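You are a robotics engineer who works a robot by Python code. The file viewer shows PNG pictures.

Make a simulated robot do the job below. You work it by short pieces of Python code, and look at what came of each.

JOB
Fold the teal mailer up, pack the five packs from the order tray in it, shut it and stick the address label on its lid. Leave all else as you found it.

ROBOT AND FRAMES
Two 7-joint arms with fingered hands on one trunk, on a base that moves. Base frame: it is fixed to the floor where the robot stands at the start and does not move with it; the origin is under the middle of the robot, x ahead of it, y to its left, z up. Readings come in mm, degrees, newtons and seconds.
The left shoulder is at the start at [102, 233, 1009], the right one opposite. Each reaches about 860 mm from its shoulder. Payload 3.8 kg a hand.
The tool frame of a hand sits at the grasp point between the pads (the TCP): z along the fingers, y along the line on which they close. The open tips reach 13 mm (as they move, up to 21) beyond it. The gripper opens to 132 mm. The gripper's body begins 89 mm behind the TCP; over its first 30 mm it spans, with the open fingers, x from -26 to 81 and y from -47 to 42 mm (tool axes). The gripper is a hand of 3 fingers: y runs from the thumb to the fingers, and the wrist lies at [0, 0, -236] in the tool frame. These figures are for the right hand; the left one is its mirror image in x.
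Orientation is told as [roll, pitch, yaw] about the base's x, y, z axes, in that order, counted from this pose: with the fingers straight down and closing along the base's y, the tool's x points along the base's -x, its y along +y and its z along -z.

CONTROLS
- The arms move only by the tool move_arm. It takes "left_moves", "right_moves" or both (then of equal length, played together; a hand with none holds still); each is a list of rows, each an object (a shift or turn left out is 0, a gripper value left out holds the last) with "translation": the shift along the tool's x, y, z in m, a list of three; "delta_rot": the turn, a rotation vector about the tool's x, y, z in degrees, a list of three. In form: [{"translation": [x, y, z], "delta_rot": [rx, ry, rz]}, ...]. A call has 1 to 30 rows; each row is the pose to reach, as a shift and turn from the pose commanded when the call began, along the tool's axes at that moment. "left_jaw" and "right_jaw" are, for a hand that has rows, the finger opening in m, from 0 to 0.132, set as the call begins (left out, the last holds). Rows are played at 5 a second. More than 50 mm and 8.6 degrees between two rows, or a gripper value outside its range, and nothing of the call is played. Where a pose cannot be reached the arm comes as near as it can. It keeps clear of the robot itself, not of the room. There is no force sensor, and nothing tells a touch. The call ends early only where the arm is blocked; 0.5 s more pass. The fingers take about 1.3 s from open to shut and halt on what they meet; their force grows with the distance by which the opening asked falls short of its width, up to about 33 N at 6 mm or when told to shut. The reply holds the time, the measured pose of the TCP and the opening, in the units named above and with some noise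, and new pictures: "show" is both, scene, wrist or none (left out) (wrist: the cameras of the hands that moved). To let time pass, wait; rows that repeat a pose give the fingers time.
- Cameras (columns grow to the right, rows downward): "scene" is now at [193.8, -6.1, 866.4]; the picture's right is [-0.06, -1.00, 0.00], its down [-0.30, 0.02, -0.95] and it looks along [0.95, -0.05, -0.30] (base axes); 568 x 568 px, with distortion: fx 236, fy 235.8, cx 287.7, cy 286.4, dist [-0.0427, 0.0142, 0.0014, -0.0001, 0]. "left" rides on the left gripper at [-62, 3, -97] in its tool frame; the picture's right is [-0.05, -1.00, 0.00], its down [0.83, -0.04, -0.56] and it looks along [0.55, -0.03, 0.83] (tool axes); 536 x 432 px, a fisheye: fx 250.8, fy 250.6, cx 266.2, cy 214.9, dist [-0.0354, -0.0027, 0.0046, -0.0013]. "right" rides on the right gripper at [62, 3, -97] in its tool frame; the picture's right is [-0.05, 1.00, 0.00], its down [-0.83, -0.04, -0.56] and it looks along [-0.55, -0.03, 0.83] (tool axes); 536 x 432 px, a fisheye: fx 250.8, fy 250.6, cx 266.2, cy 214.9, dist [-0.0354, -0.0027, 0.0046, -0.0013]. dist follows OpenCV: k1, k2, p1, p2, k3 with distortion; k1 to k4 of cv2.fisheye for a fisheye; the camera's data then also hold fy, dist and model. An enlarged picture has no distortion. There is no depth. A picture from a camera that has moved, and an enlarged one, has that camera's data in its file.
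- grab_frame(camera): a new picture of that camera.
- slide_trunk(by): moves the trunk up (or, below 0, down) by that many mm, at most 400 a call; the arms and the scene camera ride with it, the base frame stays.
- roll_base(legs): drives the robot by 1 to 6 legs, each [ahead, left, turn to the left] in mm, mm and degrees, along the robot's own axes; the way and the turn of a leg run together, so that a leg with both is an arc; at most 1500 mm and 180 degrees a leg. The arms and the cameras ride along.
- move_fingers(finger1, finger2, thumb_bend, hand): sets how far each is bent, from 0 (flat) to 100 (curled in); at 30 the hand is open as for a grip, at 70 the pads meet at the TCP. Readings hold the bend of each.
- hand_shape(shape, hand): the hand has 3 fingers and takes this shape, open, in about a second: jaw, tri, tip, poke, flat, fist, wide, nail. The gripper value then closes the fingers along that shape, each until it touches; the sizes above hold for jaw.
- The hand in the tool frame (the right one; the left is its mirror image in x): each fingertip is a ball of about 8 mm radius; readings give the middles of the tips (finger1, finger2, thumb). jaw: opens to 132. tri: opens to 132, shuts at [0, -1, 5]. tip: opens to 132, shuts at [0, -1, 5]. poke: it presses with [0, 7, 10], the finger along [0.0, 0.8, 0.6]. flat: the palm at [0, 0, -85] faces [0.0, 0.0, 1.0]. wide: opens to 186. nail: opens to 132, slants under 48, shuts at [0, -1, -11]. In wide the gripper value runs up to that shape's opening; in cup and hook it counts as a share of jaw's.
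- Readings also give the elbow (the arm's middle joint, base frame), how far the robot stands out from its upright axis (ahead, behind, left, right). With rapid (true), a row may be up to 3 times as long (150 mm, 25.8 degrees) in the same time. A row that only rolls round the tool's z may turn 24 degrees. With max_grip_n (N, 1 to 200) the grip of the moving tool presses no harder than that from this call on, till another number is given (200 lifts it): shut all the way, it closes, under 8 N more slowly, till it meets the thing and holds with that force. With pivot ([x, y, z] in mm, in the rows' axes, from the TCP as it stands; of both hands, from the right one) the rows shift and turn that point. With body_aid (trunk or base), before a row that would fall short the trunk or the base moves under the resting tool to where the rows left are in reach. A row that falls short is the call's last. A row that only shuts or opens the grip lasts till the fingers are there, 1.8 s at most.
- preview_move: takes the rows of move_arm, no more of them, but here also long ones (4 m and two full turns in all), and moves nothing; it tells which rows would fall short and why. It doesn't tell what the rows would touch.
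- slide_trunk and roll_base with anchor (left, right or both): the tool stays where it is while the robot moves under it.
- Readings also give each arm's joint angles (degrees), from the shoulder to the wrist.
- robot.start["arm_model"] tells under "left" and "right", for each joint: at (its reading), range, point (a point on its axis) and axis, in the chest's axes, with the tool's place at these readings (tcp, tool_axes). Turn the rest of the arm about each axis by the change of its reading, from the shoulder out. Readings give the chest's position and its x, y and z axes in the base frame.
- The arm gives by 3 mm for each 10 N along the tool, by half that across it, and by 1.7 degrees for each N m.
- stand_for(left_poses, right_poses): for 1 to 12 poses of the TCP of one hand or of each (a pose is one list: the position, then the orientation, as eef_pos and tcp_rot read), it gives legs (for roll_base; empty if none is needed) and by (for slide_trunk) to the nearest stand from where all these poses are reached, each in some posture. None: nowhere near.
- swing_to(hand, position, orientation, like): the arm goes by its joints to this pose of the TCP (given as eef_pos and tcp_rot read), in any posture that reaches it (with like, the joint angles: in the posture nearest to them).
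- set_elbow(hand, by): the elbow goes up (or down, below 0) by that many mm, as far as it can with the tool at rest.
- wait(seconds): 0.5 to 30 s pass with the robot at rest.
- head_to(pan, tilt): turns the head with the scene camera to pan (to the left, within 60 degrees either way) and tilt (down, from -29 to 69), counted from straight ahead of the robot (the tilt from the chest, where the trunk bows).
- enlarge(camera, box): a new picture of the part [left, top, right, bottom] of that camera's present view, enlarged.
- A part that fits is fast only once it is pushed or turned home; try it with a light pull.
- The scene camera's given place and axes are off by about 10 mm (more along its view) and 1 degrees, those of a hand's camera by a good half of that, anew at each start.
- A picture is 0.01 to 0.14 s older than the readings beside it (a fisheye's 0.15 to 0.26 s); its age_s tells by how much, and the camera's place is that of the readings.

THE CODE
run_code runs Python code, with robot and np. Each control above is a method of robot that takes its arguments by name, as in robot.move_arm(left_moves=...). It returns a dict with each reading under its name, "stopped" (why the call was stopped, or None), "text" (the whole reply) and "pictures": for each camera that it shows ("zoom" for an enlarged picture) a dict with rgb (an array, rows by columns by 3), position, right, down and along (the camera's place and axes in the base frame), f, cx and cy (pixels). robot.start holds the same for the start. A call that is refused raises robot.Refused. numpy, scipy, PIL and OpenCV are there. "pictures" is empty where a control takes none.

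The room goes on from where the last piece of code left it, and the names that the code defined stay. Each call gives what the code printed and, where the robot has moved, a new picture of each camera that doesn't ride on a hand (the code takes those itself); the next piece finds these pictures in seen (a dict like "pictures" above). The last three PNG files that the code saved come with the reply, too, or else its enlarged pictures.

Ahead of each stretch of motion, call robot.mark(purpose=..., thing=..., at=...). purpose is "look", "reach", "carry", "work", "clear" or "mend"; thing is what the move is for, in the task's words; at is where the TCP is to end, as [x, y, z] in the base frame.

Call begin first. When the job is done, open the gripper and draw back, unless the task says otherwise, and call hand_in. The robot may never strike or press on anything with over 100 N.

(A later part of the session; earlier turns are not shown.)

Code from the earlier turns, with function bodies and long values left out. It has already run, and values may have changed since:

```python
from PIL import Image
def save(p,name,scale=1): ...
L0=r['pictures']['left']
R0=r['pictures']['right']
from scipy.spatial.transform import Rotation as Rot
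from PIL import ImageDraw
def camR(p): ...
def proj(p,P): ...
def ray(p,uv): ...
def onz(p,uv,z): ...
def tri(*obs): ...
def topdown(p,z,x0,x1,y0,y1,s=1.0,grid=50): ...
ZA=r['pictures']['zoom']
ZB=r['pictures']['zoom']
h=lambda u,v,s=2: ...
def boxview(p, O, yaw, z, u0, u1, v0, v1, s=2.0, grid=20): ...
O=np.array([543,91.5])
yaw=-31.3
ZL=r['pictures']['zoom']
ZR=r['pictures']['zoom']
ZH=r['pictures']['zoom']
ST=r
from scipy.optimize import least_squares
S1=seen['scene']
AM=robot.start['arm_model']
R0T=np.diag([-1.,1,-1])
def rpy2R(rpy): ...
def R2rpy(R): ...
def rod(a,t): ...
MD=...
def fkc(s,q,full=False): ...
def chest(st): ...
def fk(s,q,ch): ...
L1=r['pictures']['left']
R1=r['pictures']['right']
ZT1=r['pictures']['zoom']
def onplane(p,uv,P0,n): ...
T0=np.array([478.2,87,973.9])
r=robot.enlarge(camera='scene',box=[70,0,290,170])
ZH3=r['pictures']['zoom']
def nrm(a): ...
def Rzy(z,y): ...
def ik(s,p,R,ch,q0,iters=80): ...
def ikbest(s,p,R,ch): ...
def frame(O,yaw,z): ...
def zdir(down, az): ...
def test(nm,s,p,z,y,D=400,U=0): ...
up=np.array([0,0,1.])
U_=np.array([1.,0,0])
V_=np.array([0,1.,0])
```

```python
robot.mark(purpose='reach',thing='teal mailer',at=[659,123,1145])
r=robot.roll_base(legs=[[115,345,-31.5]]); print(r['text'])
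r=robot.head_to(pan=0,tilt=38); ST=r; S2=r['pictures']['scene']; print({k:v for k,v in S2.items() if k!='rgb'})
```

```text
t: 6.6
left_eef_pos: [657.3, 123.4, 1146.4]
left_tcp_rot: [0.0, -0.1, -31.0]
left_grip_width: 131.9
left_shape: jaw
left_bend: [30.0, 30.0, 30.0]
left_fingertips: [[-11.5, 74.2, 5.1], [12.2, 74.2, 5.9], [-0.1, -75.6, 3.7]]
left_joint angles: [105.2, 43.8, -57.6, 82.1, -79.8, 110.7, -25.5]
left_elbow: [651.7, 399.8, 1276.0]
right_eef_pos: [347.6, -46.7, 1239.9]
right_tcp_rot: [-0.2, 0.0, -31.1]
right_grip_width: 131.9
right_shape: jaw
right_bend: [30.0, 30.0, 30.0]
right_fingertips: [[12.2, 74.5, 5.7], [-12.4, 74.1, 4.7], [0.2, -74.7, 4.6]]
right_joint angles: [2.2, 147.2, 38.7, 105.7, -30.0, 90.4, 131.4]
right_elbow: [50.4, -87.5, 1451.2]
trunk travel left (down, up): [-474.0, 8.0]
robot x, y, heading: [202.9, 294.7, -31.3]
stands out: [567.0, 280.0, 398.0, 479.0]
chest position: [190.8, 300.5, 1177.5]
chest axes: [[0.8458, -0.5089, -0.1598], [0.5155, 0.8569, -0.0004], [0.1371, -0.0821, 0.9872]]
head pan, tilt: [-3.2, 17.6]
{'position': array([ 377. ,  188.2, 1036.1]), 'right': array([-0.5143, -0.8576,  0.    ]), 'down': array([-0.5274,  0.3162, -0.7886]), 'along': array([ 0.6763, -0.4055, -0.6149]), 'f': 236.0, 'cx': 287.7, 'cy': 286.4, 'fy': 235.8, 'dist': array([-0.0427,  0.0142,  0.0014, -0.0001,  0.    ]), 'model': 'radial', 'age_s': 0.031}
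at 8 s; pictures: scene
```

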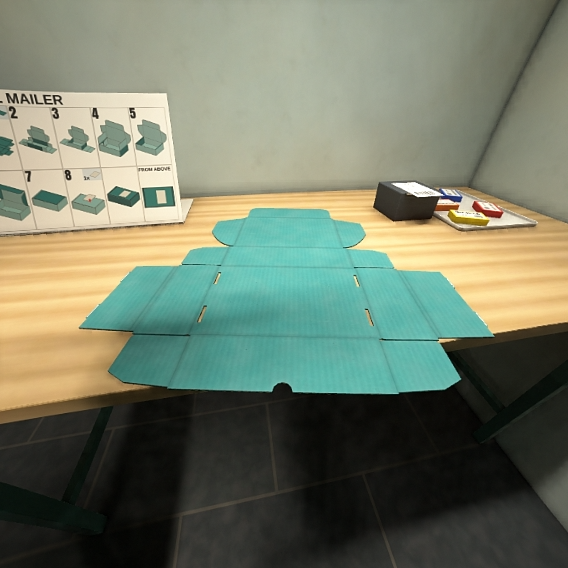

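```python
r=robot.enlarge(camera='scene',box=[70,110,500,480]); ZS2=r['pictures']['zoom']
r=robot.enlarge(camera='scene',box=[70,195,290,415]); ZS2a=r['pictures']['zoom']
r=robot.enlarge(camera='scene',box=[280,195,500,415]); ZS2b=r['pictures']['zoom']
L2=robot.grab_frame(camera='left')['pictures']['left']; R2=robot.grab_frame(camera='right')['pictures']['right']
save(L2,'l.png',2);save(R2,'r.png',2)
from scipy.ndimage import map_coordinates, gaussian_filter
CAL={'scene':np.zeros(6),'left':np.zeros(6),'right':np.zeros(6)}
def cal(p,name,c=None):
    c=CAL[name] if c is None else c
    R=camR(p);q=dict(p);Rn=R@Rot.from_rotvec(np.radians(c[3:])).as_matrix()
    q['position']=np.asarray(p['position'])+R@c[:3];q['right'],q['down'],q['along']=Rn[:,0],Rn[:,1],Rn[:,2];return q
for nm,p in (('ZL',ZL),('L0',L0),('ZR',ZR),('R0',R0)): print(nm,p['along'],p['right'])
boxview(ZS2,O,yaw,802,-320,320,-100,500,2,20).save('a.png')
```

```text
ZL [-0.5537 -0.0296 -0.8322] [ 5.370e-02 -9.985e-01 -2.000e-04]
L0 [-0.5537 -0.0296 -0.8322] [ 5.370e-02 -9.985e-01 -2.000e-04]
ZR [ 0.5545 -0.0296 -0.8316] [ 5.230e-02  9.986e-01 -8.000e-04]
R0 [ 0.5545 -0.0296 -0.8316] [ 5.230e-02  9.986e-01 -8.000e-04]
at 8 s; pictures: l.png, r.png, a.png
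```

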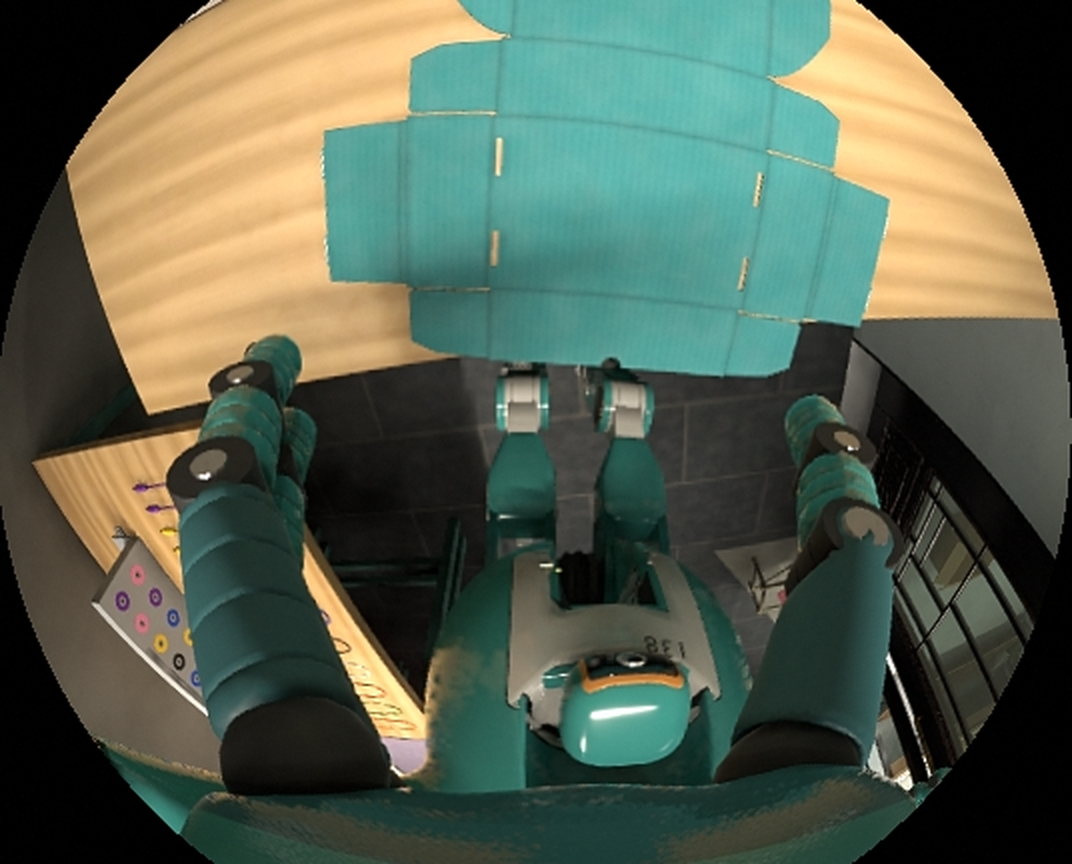

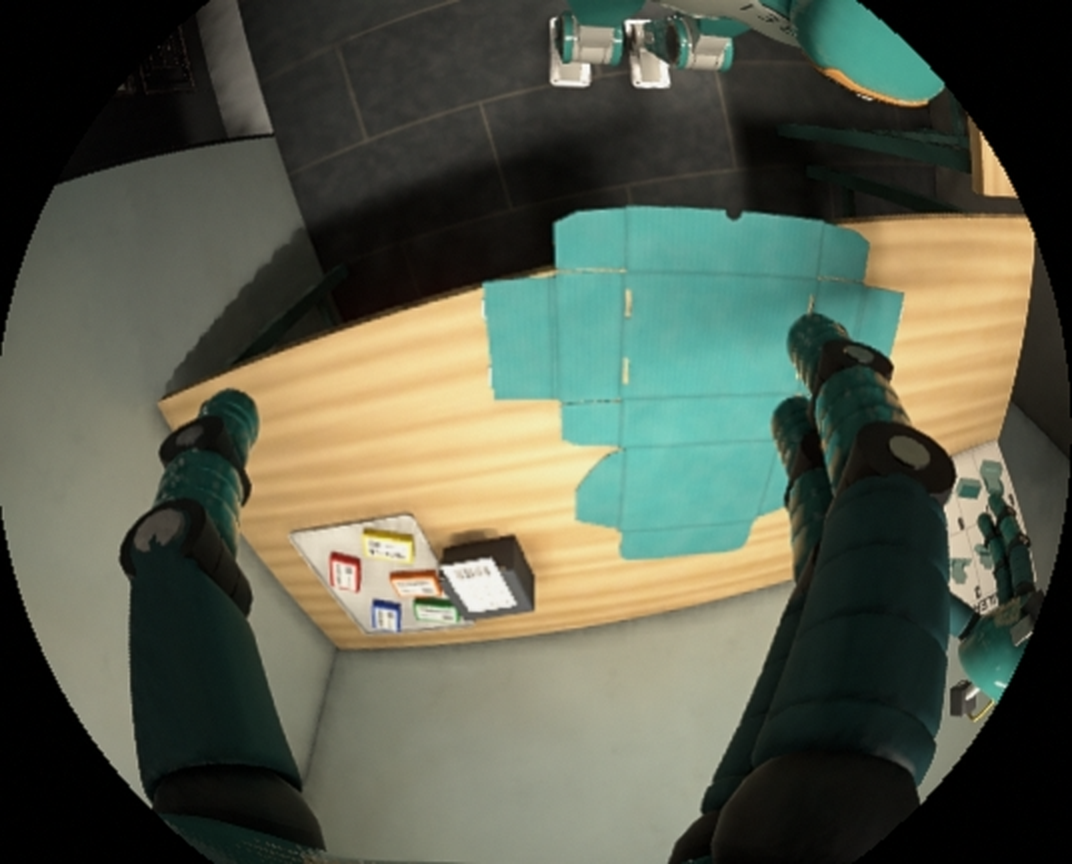

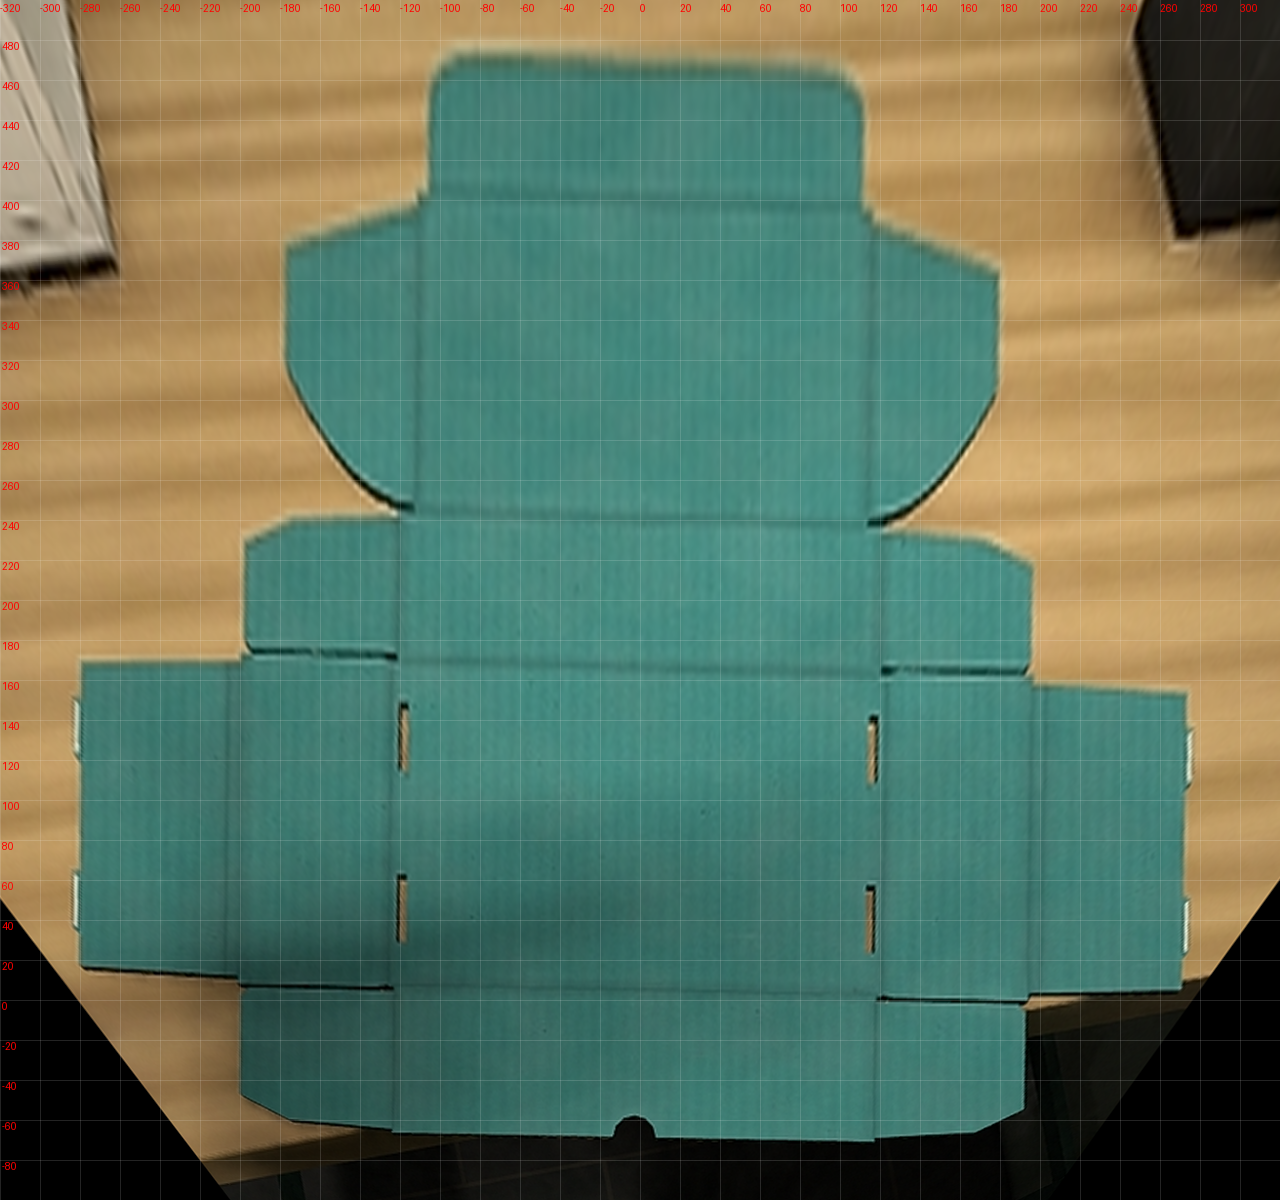

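```python
names='a b c1 c2 e D g1 g2 f i1 i2 j k'.split()
d0=np.array([74,197,3.2,5.9,278,162,71.8,69.2,180,387,368,110,466.])
def segs(d):
    a,b,c1,c2,e,D,g1,g2,f,i1,i2,j,k=d
    S=[((20,-a),(115,-a),(0,-1)),((b,-52),(b,-12),(1,0)),((205,c1),(275,c2),(0,-1)),((205,D-c1),(275,D-c2),(0,1)),((e,60),(e,102),(1,0)),
       ((b,D+12),(b,D+52),(1,0)),((125,-g1),(168,-g2),(0,-1)),((140,D+g1-0.9),(168,D+g2),(0,1)),((f,312),(f,360),(1,0)),((120,i1),(175,i2),(.33,.94)),((j,402),(j,438),(1,0)),((0,k),(80,k),(0,1))]
    P=[];N=[]
    for sg in (1,-1):
        for p,q,n in S:
            for t in np.linspace(0,1,6):
                x=np.array(p)*(1-t)+np.array(q)*t;P.append([sg*x[0],x[1],0]);N.append([sg*n[0],n[1],0])
    return np.array(P,float),np.array(N,float)
def teal(p):
    im=p['rgb'].astype(float);return gaussian_filter(im[...,1]-im[...,0],0.6)
views=[(L0,'left',1),(L1,'left',1),(L2,'left',1),(ZL,'left',1.5),(R0,'right',1),(R1,'right',1),(R2,'right',1),(ZR,'right',1.5),(S1,'scene',1),(ZS2,'scene',1),(ZS2a,'scene',1.3),(ZS2b,'scene',1.3),(ZA,'scene',2),(ZB,'scene',2)]
TE=[teal(v[0]) for v in views]
def unpack(x): return x[:4],x[4:17],{'scene':x[17:23],'left':x[23:29],'right':x[29:35]}
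def world(bp,P):
    Bo,BR=frame(bp[:2],bp[2],bp[3]);return Bo+P@BR.T
def match(x,rng):
    bp,d,C=unpack(x);P,N=segs(d);M=[]
    for (p,nm,sg),te in zip(views,TE):
        q=cal(p,nm,C[nm]);uv=proj(q,world(bp,P));T=np.cross(N,[0,0,1]);t=proj(q,world(bp,P+T))-uv;n0=proj(q,world(bp,P+N))-uv
        n=np.stack([t[:,1],-t[:,0]],1);n/=np.linalg.norm(n,axis=1)[:,None]+1e-9;n*=np.sign((n*n0).sum(1))[:,None]
        sc=np.abs((n0*n).sum(1));m=[]
        for i in range(len(P)):
            L=max(3,rng*max(sc[i],0.5*np.linalg.norm(t[i])));
            if not(L<uv[i,0]<te.shape[1]-L and L<uv[i,1]<te.shape[0]-L):continue
            s=np.arange(-L,L,0.25);pts=uv[i]+s[:,None]*n[i];val=map_coordinates(te,[pts[:,1],pts[:,0]],order=1)
            g=map_coordinates(p['rgb'][...,1].astype(float),[pts[:,1],pts[:,0]],order=1)
            if val[:3].mean()<40 or val[-3:].mean()>15 or g[:3].mean()<95:continue
            thr=(val[:3].mean()+max(val[-3:].mean(),-25))/2;k=np.argmax(val<thr);m.append((i,*pts[k],*n[i]))
        M.append(np.array(m))
    return M
x0=np.r_[545.1,90.2,-31.3,802,d0,np.zeros(18)]
tipobs=[(ZH,'scene',robot.start,'left',[h(208,680),h(125,635),h(976,682)])]
def res(x,M):
    bp,d,C=unpack(x);P,N=segs(d);W=world(bp,P);out=[]
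    for (p,nm,sg),m in zip(views,M):
        if len(m)==0:continue
        uv=proj(cal(p,nm,C[nm]),W[m[:,0].astype(int)]);out.append(((uv-m[:,1:3])*m[:,3:5]).sum(1)/sg/0.7)
    for p,nm,st,s,uvs in tipobs:
        W=np.array(st[s+'_eef_pos'])+np.array(st[s+'_fingertips'])@rpy2R(st[s+'_tcp_rot']).T
        out.append((proj(cal(p,nm,C[nm]),W)-np.array(uvs)).ravel()/3)
    out+= [(d-d0)/3,C['scene']/[8,8,12,1,1,1],C['left']/[4,4,6,.6,.6,.6],C['right']/[4,4,6,.6,.6,.6]]
    return np.concatenate(out)
x=x0.copy()
for rng in (14,8,5,4):
    M=match(x,rng);s=least_squares(res,x,args=(M,),loss='soft_l1');x=s.x
    print(rng,[len(m) for m in M],np.median(np.abs(s.fun)).round(2))
bp,dd,C=unpack(x);print(bp.round(2),dict(zip(names,dd.round(1))));print({k:v.round(2) for k,v in C.items()})
print(np.sqrt(np.diag(np.linalg.inv(s.jac.T@s.jac))).round(2))
```

```text
14 [63, 75, 98, 45, 89, 104, 105, 90, 107, 127, 54, 72, 51, 55] 0.34
8 [61, 75, 98, 45, 90, 106, 118, 91, 142, 127, 55, 74, 65, 65] 0.31
5 [60, 70, 99, 46, 90, 106, 118, 91, 141, 129, 55, 74, 66, 71] 0.33
4 [60, 70, 99, 46, 90, 106, 118, 91, 141, 129, 56, 74, 66, 73] 0.34
[549.61 100.39 -31.52 793.64] {'a': np.float64(75.9), 'b': np.float64(201.0), 'c1': np.float64(2.0), 'c2': np.float64(4.7), 'e': np.float64(282.0), 'D': np.float64(162.5), 'g1': np.float64(73.9), 'g2': np.float64(70.8), 'f': np.float64(181.2), 'i1': np.float64(390.5), 'i2': np.float64(371.4), 'j': np.float64(110.5), 'k': np.float64(467.7)}
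{'scene': array([-8.89,  6.56, -5.37, -0.25, -0.14, -0.75]), 'left': array([-7.15, -7.86, -2.08, -0.69, -0.62, -0.15]), 'right': array([ 7.12, -0.67, 11.04,  0.11,  0.09,  0.49])}
[0.96 0.85 0.08 1.06 1.05 0.24 1.05 1.05 0.31 2.06 1.06 1.06 0.28 1.29
 1.29 0.25 1.23 0.94 1.08 0.5  0.02 0.09 0.04 1.08 0.93 0.81 0.09 0.09
 0.09 1.05 0.9  0.81 0.05 0.09 0.08]
at 8 s; pictures: none, as the robot has not moved
```

```python
def tipsW(st,s): return np.array(st[s+'_eef_pos'])+np.array(st[s+'_fingertips'])@rpy2R(st[s+'_tcp_rot']).T
def ballcircle(p,c,r=8,n=60):
    d=c-p['position'];L=np.linalg.norm(d);d/=L;a=nrm(np.cross(d,[0.3,0.2,1]));b=np.cross(d,a);t=np.linspace(0,2*np.pi,n)
    rr=r*np.sqrt(1-r*r/L/L);return proj(p,c-d*r*r/L+rr*(np.cos(t)[:,None]*a+np.sin(t)[:,None]*b))
ims=[];ZF={}
for s,boxes in (('left',([105,150,185,250],[375,180,445,250])),('right',([365,140,455,240],[80,175,150,245]))):
    for i,b in enumerate(boxes):
        z=robot.enlarge(camera=s,box=b)['pictures']['zoom'];ZF[s,i]=z
        im=Image.fromarray(np.clip(z['rgb']*1.5,0,255).astype(np.uint8));d=ImageDraw.Draw(im)
        for c in tipsW(ST,s):
            d.line([tuple(u) for u in np.clip(ballcircle(z,c),-3000,3000)],fill=(255,0,0))
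            d.line([tuple(u) for u in np.clip(ballcircle(cal(z,s,C[s]),c),-3000,3000)],fill=(255,255,0))
        ims.append(im)
W=Image.new('RGB',(1072,1072))
for i,im in enumerate(ims):W.paste(im,((i%2)*536,(i//2)*536))
W.save('a.png');print(ims[0].size)
```

```text
(536, 536)
at 8 s; pictures: a.png
```

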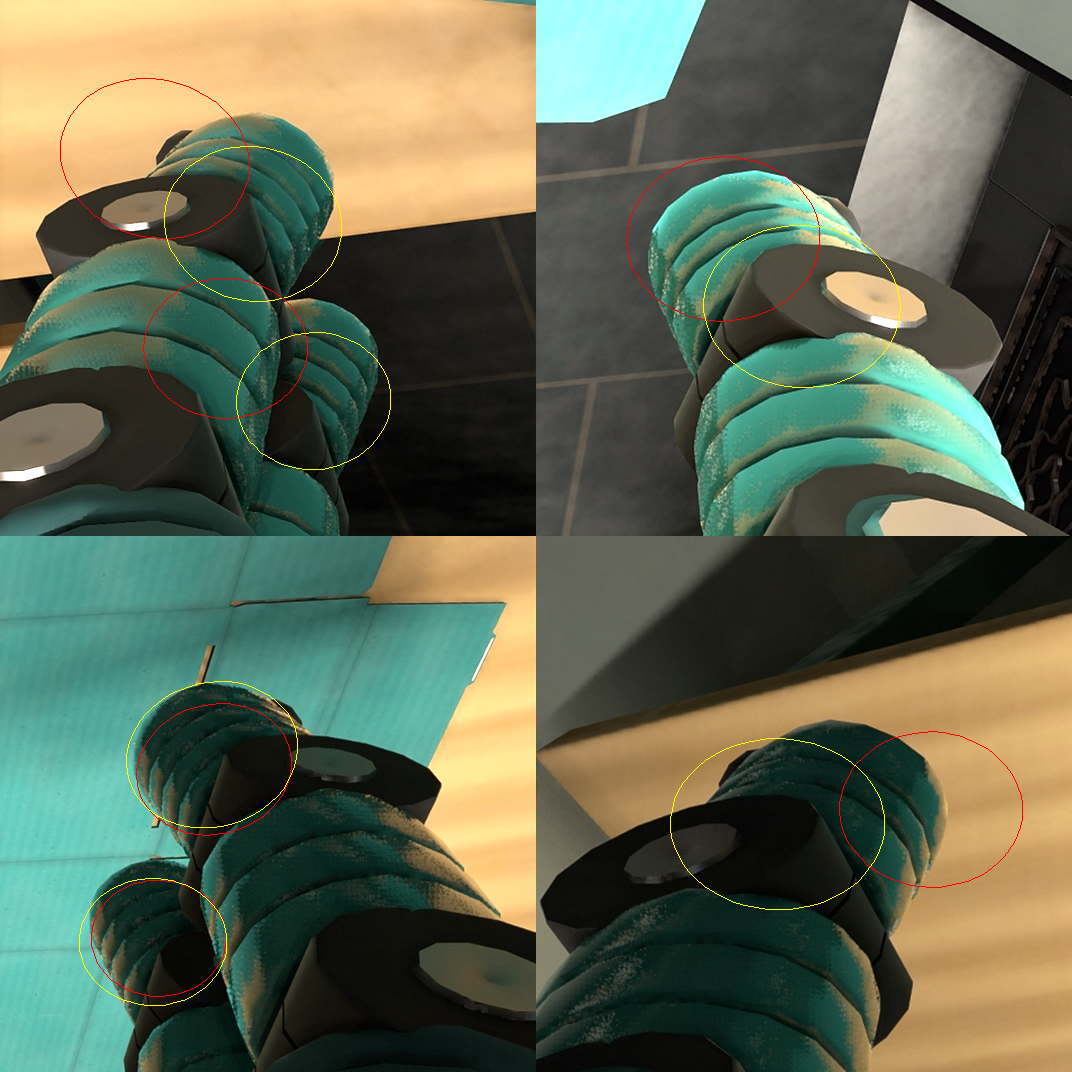

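```python
sil=[(('left',0),0,[(250,113),(285,120),(315,143),(332,175),(333,200)]),(('left',0),1,[(315,298),(345,305),(368,327),(378,358)]),(('left',1),2,[(199,170),(164,177),(132,203),(116,232),(114,265)]),
(('right',0),0,[(205,147),(175,154),(148,176),(135,209)]),(('right',0),1,[(150,324),(120,332),(98,354),(90,379)]),(('right',1),2,[(299,184),(339,192),(379,216),(404,249),(411,284)])]
STc=ST
grp=[0,1,2,0,0,1,2,0,1,2,2,2,0,0]
def res2(x,M,parts=False):
    bp,d,C=unpack(x);P,N=segs(d);W=world(bp,P);out=[];bias=x[35:35+14];rad=x[49];dz=x[50:53];od=x[53:56]
    for k,((p,nm,sg),m) in enumerate(zip(views,M)):
        b=bp+(np.r_[od,0] if grp[k]==2 else 0);W=world(b,P)
        uv=proj(cal(p,nm,C[nm]),W[m[:,0].astype(int)]);out.append((((uv-m[:,1:3])*m[:,3:5]).sum(1)+bias[k])/sg/1.5)
    o=[]
    for p,nm,st,s,uvs in tipobs:
        o.append((proj(cal(p,nm,C[nm]),tipsW(st,s))-np.array(uvs)).ravel()/6)
    for key,i,pts in sil:
        q=cal(ZF[key],key[0],C[key[0]]);c=tipsW(STc,key[0])[i]-q['position'];dd_=ray(q,pts)
        o.append((np.linalg.norm(np.cross(dd_,c),axis=1)-rad)/0.5)
    o+= [(d-d0)/3,C['scene']/[8,8,12,1,1,1],C['left']/[4,4,6,.6,.6,.6],C['right']/[4,4,6,.6,.6,.6],bias/1,[(rad-8.2)/.3],dz,od/[1.5,1.5,.15]]
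    if parts:return out,o
    return np.concatenate(out+o)
x2=np.r_[x,np.zeros(14),8.2,np.zeros(6)]
s=least_squares(res2,x2,args=(M,),loss='soft_l1');x2=s.x
bp,dd,C=unpack(x2);print(bp.round(2),dict(zip(names,dd.round(1).tolist())));print({k:v.round(2) for k,v in C.items()});print(x2[35:].round(2))
print(np.sqrt(np.diag(np.linalg.inv(s.jac.T@s.jac))).round(2)[:35])
a,b=res2(x2,M,True);print([np.median(np.abs(t)).round(2) for t in a]);print([np.round(t,1) for t in b[:7]])
```

```text
[549.95  96.52 -31.65 799.2 ] {'a': 75.6, 'b': 200.7, 'c1': 2.3, 'c2': 5.0, 'e': 281.8, 'D': 162.4, 'g1': 73.8, 'g2': 70.6, 'f': 181.0, 'i1': 390.0, 'i2': 370.8, 'j': 110.2, 'k': 467.4}
{'scene': array([-6.28,  1.42, -7.55, -0.23,  0.04, -0.69]), 'left': array([-3.55, -2.49, -5.94, -0.33, -0.67, -0.02]), 'right': array([ 3.93,  0.9 ,  7.38, -0.03,  0.02,  0.65])}
[ 0.63 -0.03  0.08  0.91  0.16  0.26  0.05  0.24  0.27  0.14  0.08  0.3
  0.18  0.39  8.28 -0.   -0.   -0.   -1.12  0.02 -0.01]
[1.08 0.91 0.12 1.03 1.08 0.46 1.1  1.1  0.53 2.01 1.1  1.1  0.58 1.8
 1.78 0.61 1.58 1.09 1.1  0.77 0.06 0.13 0.06 0.48 0.5  0.68 0.11 0.13
 0.12 0.4  0.42 0.64 0.08 0.1  0.11]
[np.float64(0.24), np.float64(0.65), np.float64(0.26), np.float64(0.1), np.float64(0.21), np.float64(0.47), np.float64(0.25), np.float64(0.04), np.float64(0.12), np.float64(0.11), np.float64(0.12), np.float64(0.08), np.float64(0.05), np.float64(0.07)]
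[array([ 0. , -2.1,  0. , -2.6,  1.2, -2.6]), array([-0.8,  0.1,  0.3,  0.5,  0.4]), array([-0.8, -0. , -0.2, -0.4]), array([ 1.3,  1.5,  0.5, -0.1, -0.6]), array([-2.3, -0.9, -0.2, -0.1]), array([ 0.7,  1.2,  0.5, -0.2]), array([ 0.4, -0.2, -0.6, -0.2,  0.4])]
at 8 s; pictures: none, as the robot has not moved
```

```python
CAL.update({k:v.copy() for k,v in C.items()})
BP=bp+np.r_[x2[53:56],0];print(BP)
boxview(cal(ZS2b,'scene'),BP[:2],BP[2],BP[3],60,300,-90,250,4,10).save('a.png')
boxview(cal(ZR,'right'),bp[:2],bp[2],bp[3],-200,200,220,480,3.5,10).save('b.png')
```

```text
[548.82974487  96.54219905 -31.66327556 799.19634473]
at 8 s; pictures: a.png, b.png
```

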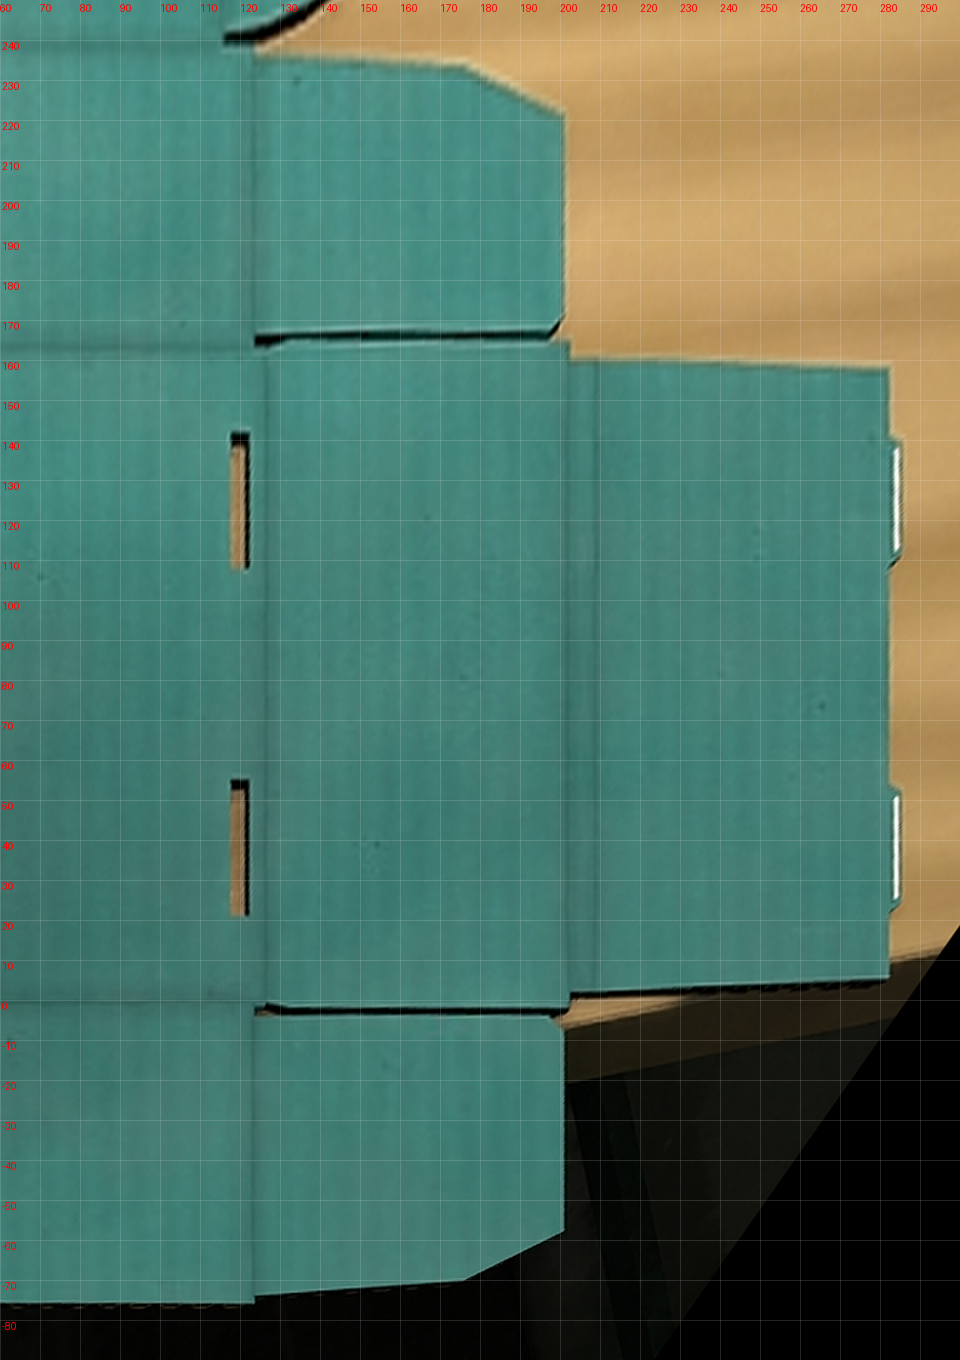

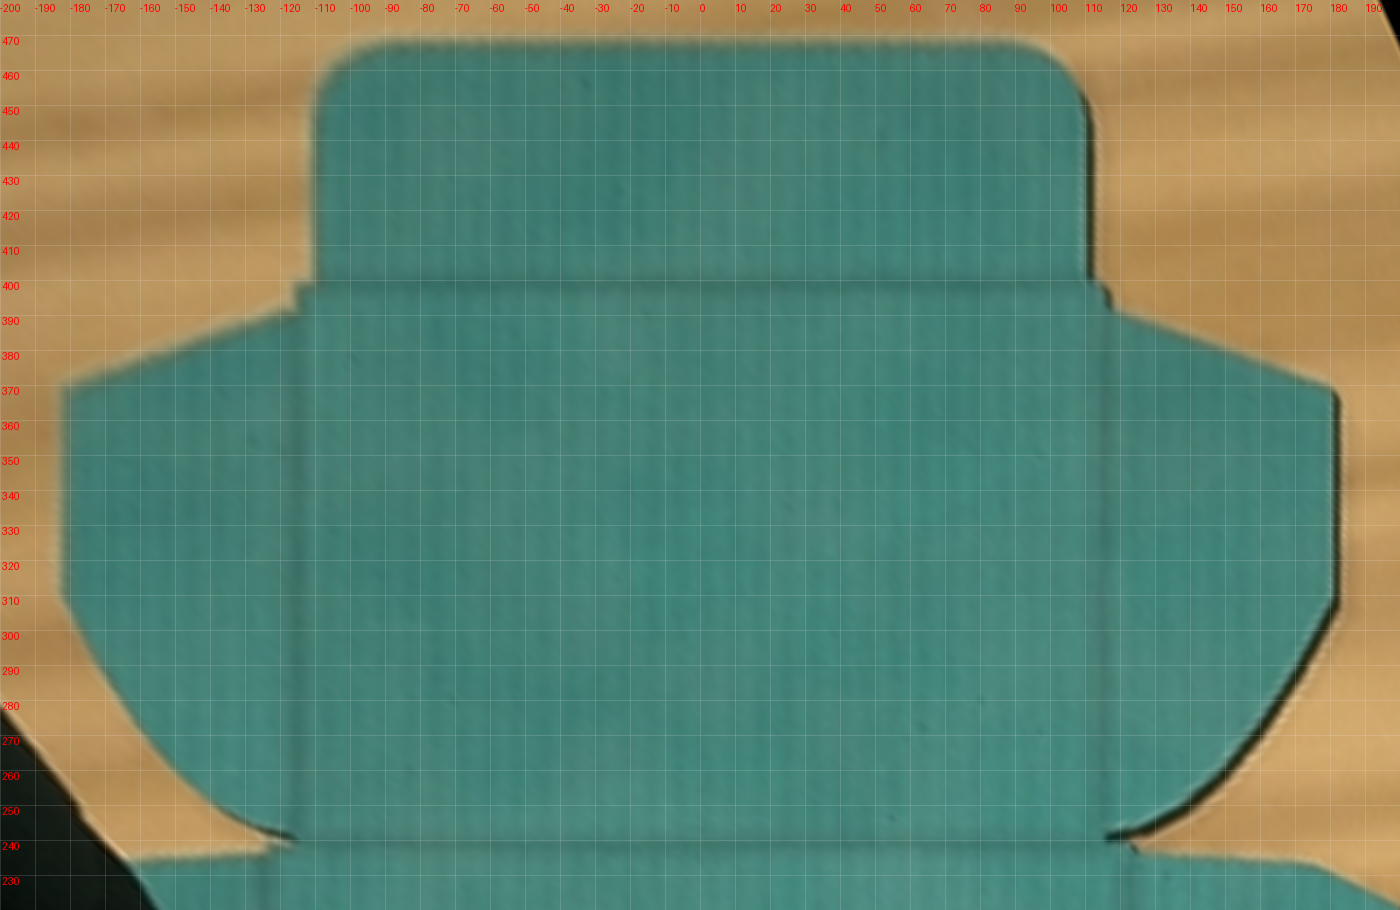

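```python
lib = r'''
ZT_=796.2
BOX=dict(O=np.array([548.8,96.5]),yaw=-31.66,z=ZT_)
def BF(b=None):
    b=BOX if b is None else b
    return frame(b['O'],b['yaw'],b['z'])
def b2w(P,b=None): o,R=BF(b);return o+np.asarray(P,float)@R.T
def w2b(P,b=None): o,R=BF(b);return (np.asarray(P,float)-o)@R
PAN={}
def addp(n,par,hp,ax,poly): PAN[n]=dict(par=par,hp=np.array([*hp,1.5]),ax=np.array([*ax,0.]),poly=np.array(poly,float))
addp('base',None,(0,0),(1,0),[(-126.5,0),(126.5,0),(126.5,163),(-126.5,163)])
addp('front','base',(0,0),(-1,0),[(-123.5,0),(-123.5,-75.5),(123.5,-75.5),(123.5,0)])
addp('back','base',(0,163),(1,0),[(-123.5,163),(123.5,163),(123.5,239.5),(-123.5,239.5)])
addp('lid','back',(0,239.5),(1,0),[(-115.5,239.5),(115.5,239.5),(115.5,399),(-115.5,399)])
addp('tuck','lid',(0,399),(1,0),[(-110.3,399),(110.3,399),(110.3,445),(104,461),(88,467.5),(-88,467.5),(-104,461),(-110.3,445)])
for sg,t in ((1,'R'),(-1,'L')):
    mm=lambda L:[(sg*a,b) for a,b in L]
    addp('ef'+t,'front',(sg*123.5,0),(0,-sg),mm([(123.5,-3.7),(123.5,-73.8),(176,-70),(201,-57.5),(201,-7.5),(197,-3.7)]))
    addp('eb'+t,'back',(sg*123.5,0),(0,-sg),mm([(123.5,166.7),(123.5,236.8),(176,233),(201,220.5),(201,170.5),(197,166.7)]))
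    addp('out'+t,'base',(sg*126.5,0),(0,-sg),mm([(126.5,-1.5),(202,-1.5),(202,164.5),(126.5,164.5)]))
    addp('top'+t,'out'+t,(sg*202,0),(0,-sg),mm([(202,2.3),(209,2.5),(209,160.5),(202,160.7)]))
    addp('in'+t,'top'+t,(sg*209,0),(0,-sg),mm([(209,2.5),(282.3,5.5),(282.3,157.5),(209,160.5)]))
    addp('fl'+t,'lid',(sg*115.5,0),(0,-sg),mm([(115.5,241),(125,243),(137,250),(149,261),(162,277),(181,309),(181,368.5),(115.5,391.5)]))
ANG={n:0. for n in PAN}
def ptf(n,A):
    p=PAN[n]
    if p['par'] is None:return np.eye(3),np.zeros(3)
    R,t=ptf(p['par'],A);Ri=rod(p['ax'],np.radians(A.get(n,0)));return R@Ri,R@(p['hp']-Ri@p['hp'])+t
def ppt(n,P,A=None):
    R,t=ptf(n,ANG if A is None else {**ANG,**A});return np.asarray(P,float)@R.T+t
def pdist(n,X,A):
    R,t=ptf(n,A);L=(X-t)@R;poly=PAN[n]['poly'];q=L[:,:2];dmin=np.full(len(q),1e9);ins=np.zeros(len(q),bool)
    for a,b in zip(poly,np.roll(poly,-1,0)):
        e=b-a;s=np.clip((q-a)@e/(e@e),0,1);dmin=np.minimum(dmin,np.linalg.norm(q-a-s[:,None]*e,axis=1))
        ins^=((a[1]>q[:,1])!=(b[1]>q[:,1]))&(q[:,0]<a[0]+(q[:,1]-a[1])*e[0]/(e[1]+1e-12))
    return np.hypot(np.where(ins,0,dmin),np.maximum(np.abs(L[:,2]-1.5)-1.5,0))
def handsph(s,op,tips=None):
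    S=[];sx=1 if s=='right' else -1
    for k,(x,sy,nm) in enumerate(((12*sx,1,'f1'),(-12*sx,1,'f2'),(0,-1,'th'))):
        tip=np.array([op/2+8.3,5.]) if tips is None else np.array([sy*tips[k][1],tips[k][2]])
        if tips is not None:x=tips[k][0]
        dip=tip-np.array([min(6,op/22),20.5]);m=np.array([26.,-92]);d=dip-m;L=min(np.linalg.norm(d),87.9);d=nrm(d)
        a=(55**2-33**2+L*L)/(2*L);pip=m+a*d+np.sqrt(max(55**2-a*a,0))*np.array([d[1],-d[0]])
        S.append((x,sy*tip[0],tip[1],8.2,nm+'tip'))
        for P,Q,r,n in ((tip,dip,8.7,2),(dip,pip,10,3),(pip,m,11.3,5)):
            for t in np.arange(1,n+1)/n:
                c=P*(1-t)+Q*t;S.append((x,sy*c[0],c[1],r,nm))
    for z in (-108,-128):
        for y in (-26,-2,22):
            for x in (-8,8):S.append((x,y,z,20,'palm'))
    for z in (-160,-185,-210):S.append((0,0,z,38,'neck'))
    S.append((0,0,-236,45,'wrist'))
    for x in (42,55,67):S.append((sx*x,3,-104,15,'cam'))
    S.append((sx*60,3,-125,15,'cam'))
    return np.array([a[:4] for a in S],float),[a[4] for a in S]
def ontable(Xw): return (Xw[:,0]*0.939-Xw[:,1]*0.344)-440
def clear(s,p,R,op,A=None,skip=('tip',),tips=None,n=3,pans=None):
    A={**ANG,**(A or {})};S,nm=handsph(s,op,tips);k=[i for i,a in enumerate(nm) if not any(a.endswith(t) for t in skip)];S=S[k];nm=[nm[i] for i in k]
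    X=np.asarray(p)+S[:,:3]@R.T;o=[]
    for pn in (pans or PAN):
        d=pdist(pn,X,A)-S[:,3];i=d.argmin();o.append((round(float(d[i]),1),pn,nm[i]))
    a=ontable(b2w(X));d=np.where(a>0,X[:,2],np.hypot(a,np.maximum(X[:,2],0)))-S[:,3];i=d.argmin();o.append((round(float(d[i]),1),'table',nm[i]))
    return sorted(o)[:n]
def handhand(pl,Rl,ol,pr,Rr,or_):
    A,na=handsph('left',ol);B,nb=handsph('right',or_);XA=pl+A[:,:3]@Rl.T;XB=pr+B[:,:3]@Rr.T
    d=np.linalg.norm(XA[:,None]-XB[None],axis=2)-A[:,3][:,None]-B[:,3][None];i,j=np.unravel_index(d.argmin(),d.shape);return round(float(d.min()),1),na[i],nb[j]
def overlay(p,nm,A=None,scale=2,b=None,pans=None,gain=1):
    A={**ANG,**(A or {})};q=cal(p,nm);im=Image.fromarray(np.clip(p['rgb']*float(gain),0,255).astype(np.uint8));im=im.resize((int(im.width*scale),int(im.height*scale)),Image.LANCZOS);d=ImageDraw.Draw(im)
    for n in (pans or PAN):
        poly=PAN[n]['poly'];P=np.concatenate([np.linspace(a,c,8) for a,c in zip(poly,np.roll(poly,-1,0))]);P=np.c_[P,np.full(len(P),1.5)]
        W=b2w(ppt(n,P,A),b);ok=(W-q['position'])@q['along']>5;uv=(proj(q,W)+.5)*scale-.5
        for i in range(len(uv)-1):
            if ok[i] and ok[i+1] and np.abs(uv[i:i+2]).max()<5000:d.line([tuple(uv[i]),tuple(uv[i+1])],fill=(255,40,40))
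    return im
# ---- motion: poses are (p,R) in the world
def meas(s,st=None):
    st=ST if st is None else st
    return np.array(st[s+'_eef_pos'],float),rpy2R(st[s+'_tcp_rot'])
def W_(p,R): o,B=BF();return o+B@np.asarray(p,float),B@R
def B_(pose): o,B=BF();return (pose[0]-o)@B,B.T@pose[1]
def pint(a,b,t): return a[0]*(1-t)+b[0]*t, a[1]@Rot.from_rotvec(Rot.from_matrix(a[1].T@b[1]).as_rotvec()*t).as_matrix()
def pgap(a,b): return np.linalg.norm(a[0]-b[0]),np.degrees(Rot.from_matrix(a[1].T@b[1]).magnitude())
def dense(start,wps,mm=40,deg=8):
    out=[];a=start
    for b in wps:
        d,g=pgap(a,b);n=max(1,int(np.ceil(max(d/mm,g/deg)-1e-6)));out+=[pint(a,b,(i+1)/n) for i in range(n)];a=b
    return out
def flow(start,wps,mm=40,deg=8,n=None,sm=0.08):
    # even, corner-rounded rows through the waypoints
    P=dense(start,wps,mm/10,deg/10);P=[start]+P;N=len(P)
    w=max(1,int(sm*N));w=min(w,12);pos=np.array([p[0] for p in P]);Q=[]
    for i in range(N):
        k=min(w,i,N-1-i);Q.append((pos[i-k:i+k+1].mean(0),Rot.from_matrix([p[1] for p in P[i-k:i+k+1]]).mean().as_matrix()))
    c=np.r_[0,np.cumsum([max(pgap(a,b)[0]/mm,pgap(a,b)[1]/deg) for a,b in zip(Q,Q[1:])])]+np.arange(N)*1e-9
    n=max(n or 1,int(np.ceil(c[-1]-1e-6)));out=[]
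    for t in np.arange(1,n+1)/n*c[-1]:
        i=min(np.searchsorted(c,t),N-1);i=max(i,1);out.append(pint(Q[i-1],Q[i],float(np.clip((t-c[i-1])/(c[i]-c[i-1]),0,1))))
    return out
def rows(c,L): return [dict(translation=((p-c[0])@c[1]/1000).tolist(),delta_rot=np.degrees(Rot.from_matrix(c[1].T@R).as_rotvec()).tolist()) for p,R in L]
def report(s):
    m=B_(meas(s));c=B_(CMD[s]);print(' ',s,'tcp',m[0].round(1),'off',(m[0]-c[0]).round(1),'rot off',np.degrees(Rot.from_matrix(m[1]@c[1].T).as_rotvec()).round(1),'grip',ST[s+'_grip_width'],'q',np.round(ST[s+'_joint angles']).astype(int).tolist(),'tips',w2b(tipsW(ST,s)).round(1).tolist())
def play(L=None,R=None,lj=None,rj=None,show=None,quiet=False,**kw):
    global ST
    n=max(len(L or []),len(R or []));H={}
    for s,P in (('left',L),('right',R)):
        if P:H[s]=list(P)+[P[-1]]*(n-len(P))
    k=int(np.ceil(n/30));sz=int(np.ceil(n/k))
    for i in range(0,n,sz):
        a=dict(kw)
        for s,P in H.items():a[s+'_moves']=rows(CMD[s],P[i:i+sz])
        if i==0:
            if lj is not None:a['left_jaw']=lj/1000
            if rj is not None:a['right_jaw']=rj/1000
        if show and i+sz>=n:a['show']=show
        ST=robot.move_arm(**a)
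        for s,P in H.items():CMD[s]=P[i:i+sz][-1]
        extra=[l for l in ST['text'].split('\n') if l.split(':')[0] not in ST]
        if extra:print('NOTE',extra)
        if ST['stopped']:
            print('STOPPED',ST['stopped'])
            for s in H:report(s)
            raise RuntimeError('stopped')
    if not quiet:
        for s in H:report(s)
    return ST
def preview(L=None,R=None,start=None):
    a={};n=max(len(L or []),len(R or []))
    for s,P in (('left',L),('right',R)):
        if P:
            P=list(P)+[P[-1]]*(n-len(P));idx=np.unique(np.linspace(0,n-1,min(n,30)).round().astype(int));a[s+'_moves']=rows(CMD[s],[P[i] for i in idx])
    print(robot.preview_move(**a)['text'])
def track(s,P,q=None):
    q=np.array(ST[s+'_joint angles']) if q is None else q;worst=0;mg=99
    for p,R in P:
        q,e,m=ik(s,p,R,chest(ST),q,16);worst=max(worst,e);mg=min(mg,m)
    return q.round(),round(worst,1),round(mg,1)
def mark(pu,th,pose): robot.mark(purpose=pu,thing=th,at=[round(float(v),1) for v in (pose[0] if isinstance(pose,tuple) else pose)])
def zoom(c,box): return robot.enlarge(camera=c,box=[int(v) for v in box])['pictures']['zoom']
def grab(c): return robot.grab_frame(camera=c)['pictures'][c]
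def zoomat(c,Pb,half):
    p=grab(c);uv=proj(cal(p,c),b2w(Pb))[0];Hh,Ww=p['rgb'].shape[:2]
    return zoom(c,[max(0,uv[0]-half),max(0,uv[1]-half),min(Ww,uv[0]+half),min(Hh,uv[1]+half)])
'''
exec(lib)
CMD={s:meas(s) for s in ('left','right')}
for s in CMD: print(s,B_(CMD[s])[0].round(1))
overlay(ZS2,'scene').save('a.png')
# search for a hold pose of the left hand
out=[]
for u in (-60,-30):
 for v in (60,75,90):
  for lean in (0,10,20):     # toward the robot
   for side in (0,20,35):  # toward the left
    for yaw_ in range(0,360,30):
        z=nrm([np.tan(np.radians(side)),np.tan(np.radians(lean)),-1]);R=Rzy(z,[np.cos(np.radians(yaw_)),np.sin(np.radians(yaw_)),0])
        p=np.array([u,v,11.2])-R@[0,0,5]
        c=min(clear('left',p,R,0,dict(front=112),pans=['front','efL'],n=9)+clear('left',p,R,0,dict(front=90,back=112),pans=['front','efL','back','lid','tuck','flL','ebL'],n=9),key=lambda t:t[0] if t[1]!='table' else 99)
        out.append((c,u,v,lean,side,yaw_))
for o in sorted(out,reverse=True)[:14]:print(o)
```

```text
left [-79.5  78.2 350.4]
right [227.9 -96.2 443.8]
((8.6, 'front', 'cam'), -30, 90, 20, 20, 30)
((8.6, 'front', 'cam'), -60, 90, 20, 20, 30)
((2.8, 'flL', 'neck'), -60, 75, 10, 35, 30)
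((2.0, 'lid', 'cam'), -30, 90, 20, 35, 120)
((2.0, 'lid', 'cam'), -60, 90, 20, 35, 120)
((2.0, 'front', 'cam'), -30, 90, 20, 0, 30)
((2.0, 'front', 'cam'), -60, 90, 20, 0, 30)
((1.4, 'front', 'th'), -30, 90, 20, 20, 120)
((1.4, 'front', 'th'), -60, 90, 20, 20, 120)
((1.3, 'front', 'cam'), -30, 90, 20, 0, 0)
((1.3, 'front', 'cam'), -60, 90, 20, 0, 0)
((0.8, 'front', 'f1'), -30, 90, 20, 0, 330)
((0.8, 'front', 'f1'), -60, 90, 20, 0, 330)
((0.5, 'front', 'th'), -30, 90, 20, 0, 120)
at 8 s; pictures: a.png
```

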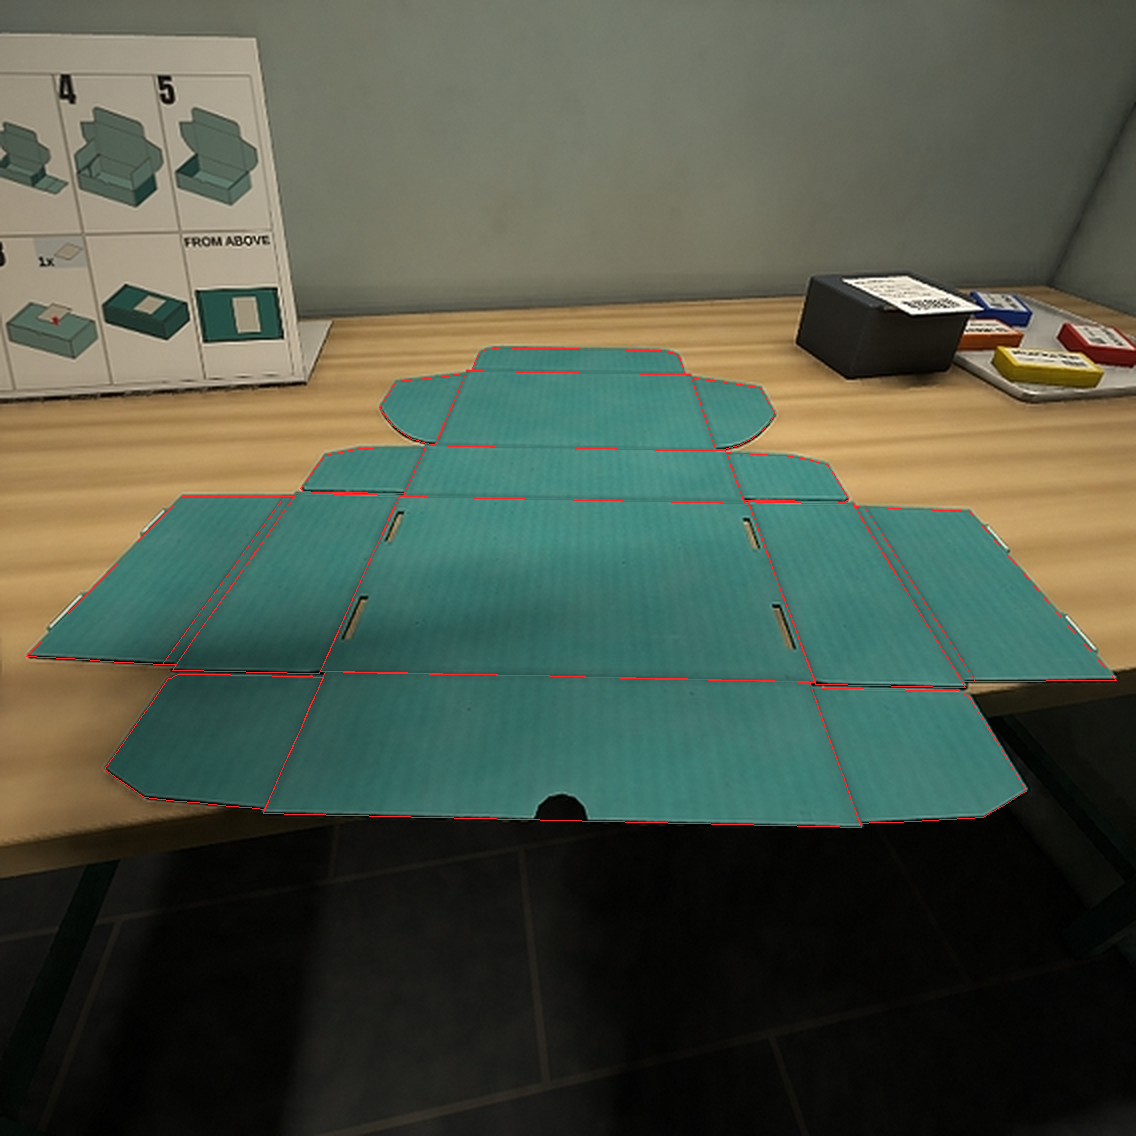

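```python
def thumbpose(T,R,op): return np.asarray(T,float)-R@np.array([0,-(op/2+8.8),4.2]),R
RL=Rzy([0,0,-1],[-1,0,0]);pL=np.array([-35,88,3+13.2])
for dn,az in ((30,45),(30,55),(35,50),(25,55)):
    RR=Rzy(zdir(dn,az),up);print(dn,az)
    for al in (-25,-10,10,40,70,96):
        T=np.array([65,-60*np.cos(np.radians(al)),1.5+60*np.sin(np.radians(al))]);p,_=thumbpose(T,RR,60)
        ph=max(0,al+9.3)
        while clear('right',p,RR,60,dict(front=ph),skip=(),pans=['front'],n=9)[0][1:2]==('front',) and clear('right',p,RR,60,dict(front=ph),skip=(),pans=['front'])[0][0]<-.5 and ph<130:ph+=1
        print('  ',al,ph,clear('right',p,RR,60,dict(front=ph)),handhand(pL,RL,90,p,RR,60))
RR=Rzy(zdir(30,50),up)
PR=flow(CMD['right'],[W_(*thumbpose([110,-130,60],RR,60)),W_(*thumbpose([75,-102,-20],RR,60))])
PL=flow(CMD['left'],[W_(pL+[0,0,60],RL),W_(pL+[0,0,6],RL)],n=len(PR))
print(len(PR),track('right',PR),track('left',PL));preview(PL,PR)
```

```text
30 45
   -25 0 [(1.4, 'front', 'th'), (16.4, 'efR', 'th'), (21.5, 'table', 'th')] (91.5, 'th', 'f2tip')
   -10 10 [(-0.2, 'front', 'th'), (20.4, 'efR', 'th'), (26.1, 'table', 'th')] (95.1, 'th', 'f2tip')
   10 26.3 [(0.1, 'front', 'th'), (25.3, 'efR', 'th'), (30.6, 'table', 'th')] (95.3, 'th', 'f2tip')
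   40 50.3 [(0.4, 'front', 'th'), (30.2, 'efR', 'th'), (42.6, 'table', 'th')] (78.4, 'palm', 'f2tip')
   70 80.3 [(4.5, 'front', 'th'), (36.2, 'efR', 'th'), (55.5, 'table', 'th')] (56.2, 'palm', 'f2tip')
   96 106.3 [(7.2, 'front', 'th'), (39.8, 'efR', 'th'), (55.8, 'base', 'th')] (38.2, 'palm', 'f1tip')
30 55
   -25 2 [(-0.2, 'front', 'th'), (6.5, 'efR', 'th'), (20.7, 'table', 'th')] (94.1, 'th', 'f2tip')
   -10 11 [(0.6, 'front', 'th'), (11.2, 'efR', 'th'), (25.3, 'table', 'th')] (97.9, 'th', 'f2tip')
   10 27.3 [(0.5, 'front', 'th'), (16.5, 'efR', 'th'), (29.9, 'table', 'th')] (97.7, 'th', 'f2tip')
   40 51.3 [(0.6, 'front', 'th'), (21.8, 'efR', 'th'), (42.3, 'table', 'th')] (78.8, 'palm', 'f2tip')
   70 79.3 [(2.4, 'front', 'th'), (28.2, 'efR', 'th'), (55.5, 'table', 'th')] (55.6, 'palm', 'f2tip')
   96 105.3 [(5.2, 'front', 'th'), (32.5, 'efR', 'th'), (55.8, 'base', 'th')] (35.8, 'palm', 'f2tip')
35 50
   -25 1 [(-0.1, 'front', 'th'), (12.0, 'efR', 'th'), (20.7, 'table', 'th')] (88.3, 'th', 'f2tip')
   -10 12 [(-0.1, 'front', 'th'), (16.1, 'efR', 'th'), (25.3, 'table', 'th')] (92.3, 'th', 'f2tip')
   10 27.3 [(-0.5, 'front', 'th'), (21.2, 'efR', 'th'), (30.2, 'table', 'th')] (91.7, 'th', 'f2tip')
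   40 51.3 [(0.0, 'front', 'th'), (26.6, 'efR', 'th'), (42.8, 'table', 'th')] (73.9, 'palm', 'f2tip')
   70 80.3 [(3.6, 'front', 'th'), (32.9, 'efR', 'th'), (56.1, 'table', 'th')] (50.3, 'palm', 'f2tip')
   96 106.3 [(6.6, 'front', 'th'), (37.3, 'efR', 'th'), (56.4, 'base', 'th')] (31.1, 'palm', 'f2tip')
25 55
   -25 0 [(1.7, 'front', 'th'), (6.6, 'efR', 'th'), (21.1, 'table', 'th')] (98.1, 'th', 'f2tip')
   -10 9 [(-0.3, 'front', 'th'), (11.1, 'efR', 'th'), (25.7, 'table', 'th')] (101.9, 'th', 'f2tip')
   10 25.3 [(-0.5, 'front', 'th'), (15.8, 'efR', 'th'), (30.0, 'table', 'th')] (101.5, 'palm', 'f2tip')
   40 50.3 [(0.3, 'front', 'th'), (21.0, 'efR', 'th'), (41.9, 'table', 'th')] (83.6, 'palm', 'f2tip')
   70 80.3 [(4.0, 'front', 'th'), (29.4, 'efR', 'th'), (54.9, 'table', 'th')] (61.3, 'palm', 'f2tip')
   96 105.3 [(5.3, 'front', 'th'), (31.7, 'efR', 'th'), (55.2, 'base', 'th')] (42.0, 'palm', 'f2tip')
12 (array([-66., 147.,  33., 142., -48., -80., 129.]), np.float64(382.9), np.float64(0.0)) (array([ 93.,  32., -95.,  80., -88.,  67., -24.]), np.float64(0.0), np.float64(16.4))
right hand would fall short: row 5, 6, 7, 8, 9, 10, 11, 12 (row 5: joint 4, 7 at its end (1 is at the shoulder); short by 11.0 mm and 2.0 degrees; another posture of the arm reaches the last pose; with body_aid the robot looks for a place from which the rows are in reach)
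left fingertips at the last pose, as now bent (base frame): [[689.0, 136.0, 814.0], [668.0, 149.0, 814.0], [600.0, 16.0, 815.0]]
right fingertips at the last pose, as now bent (base frame): [[473.0, 115.0, 874.0], [481.0, 92.0, 874.0], [405.0, 80.0, 746.0]]
at 8 s; pictures: scene
```

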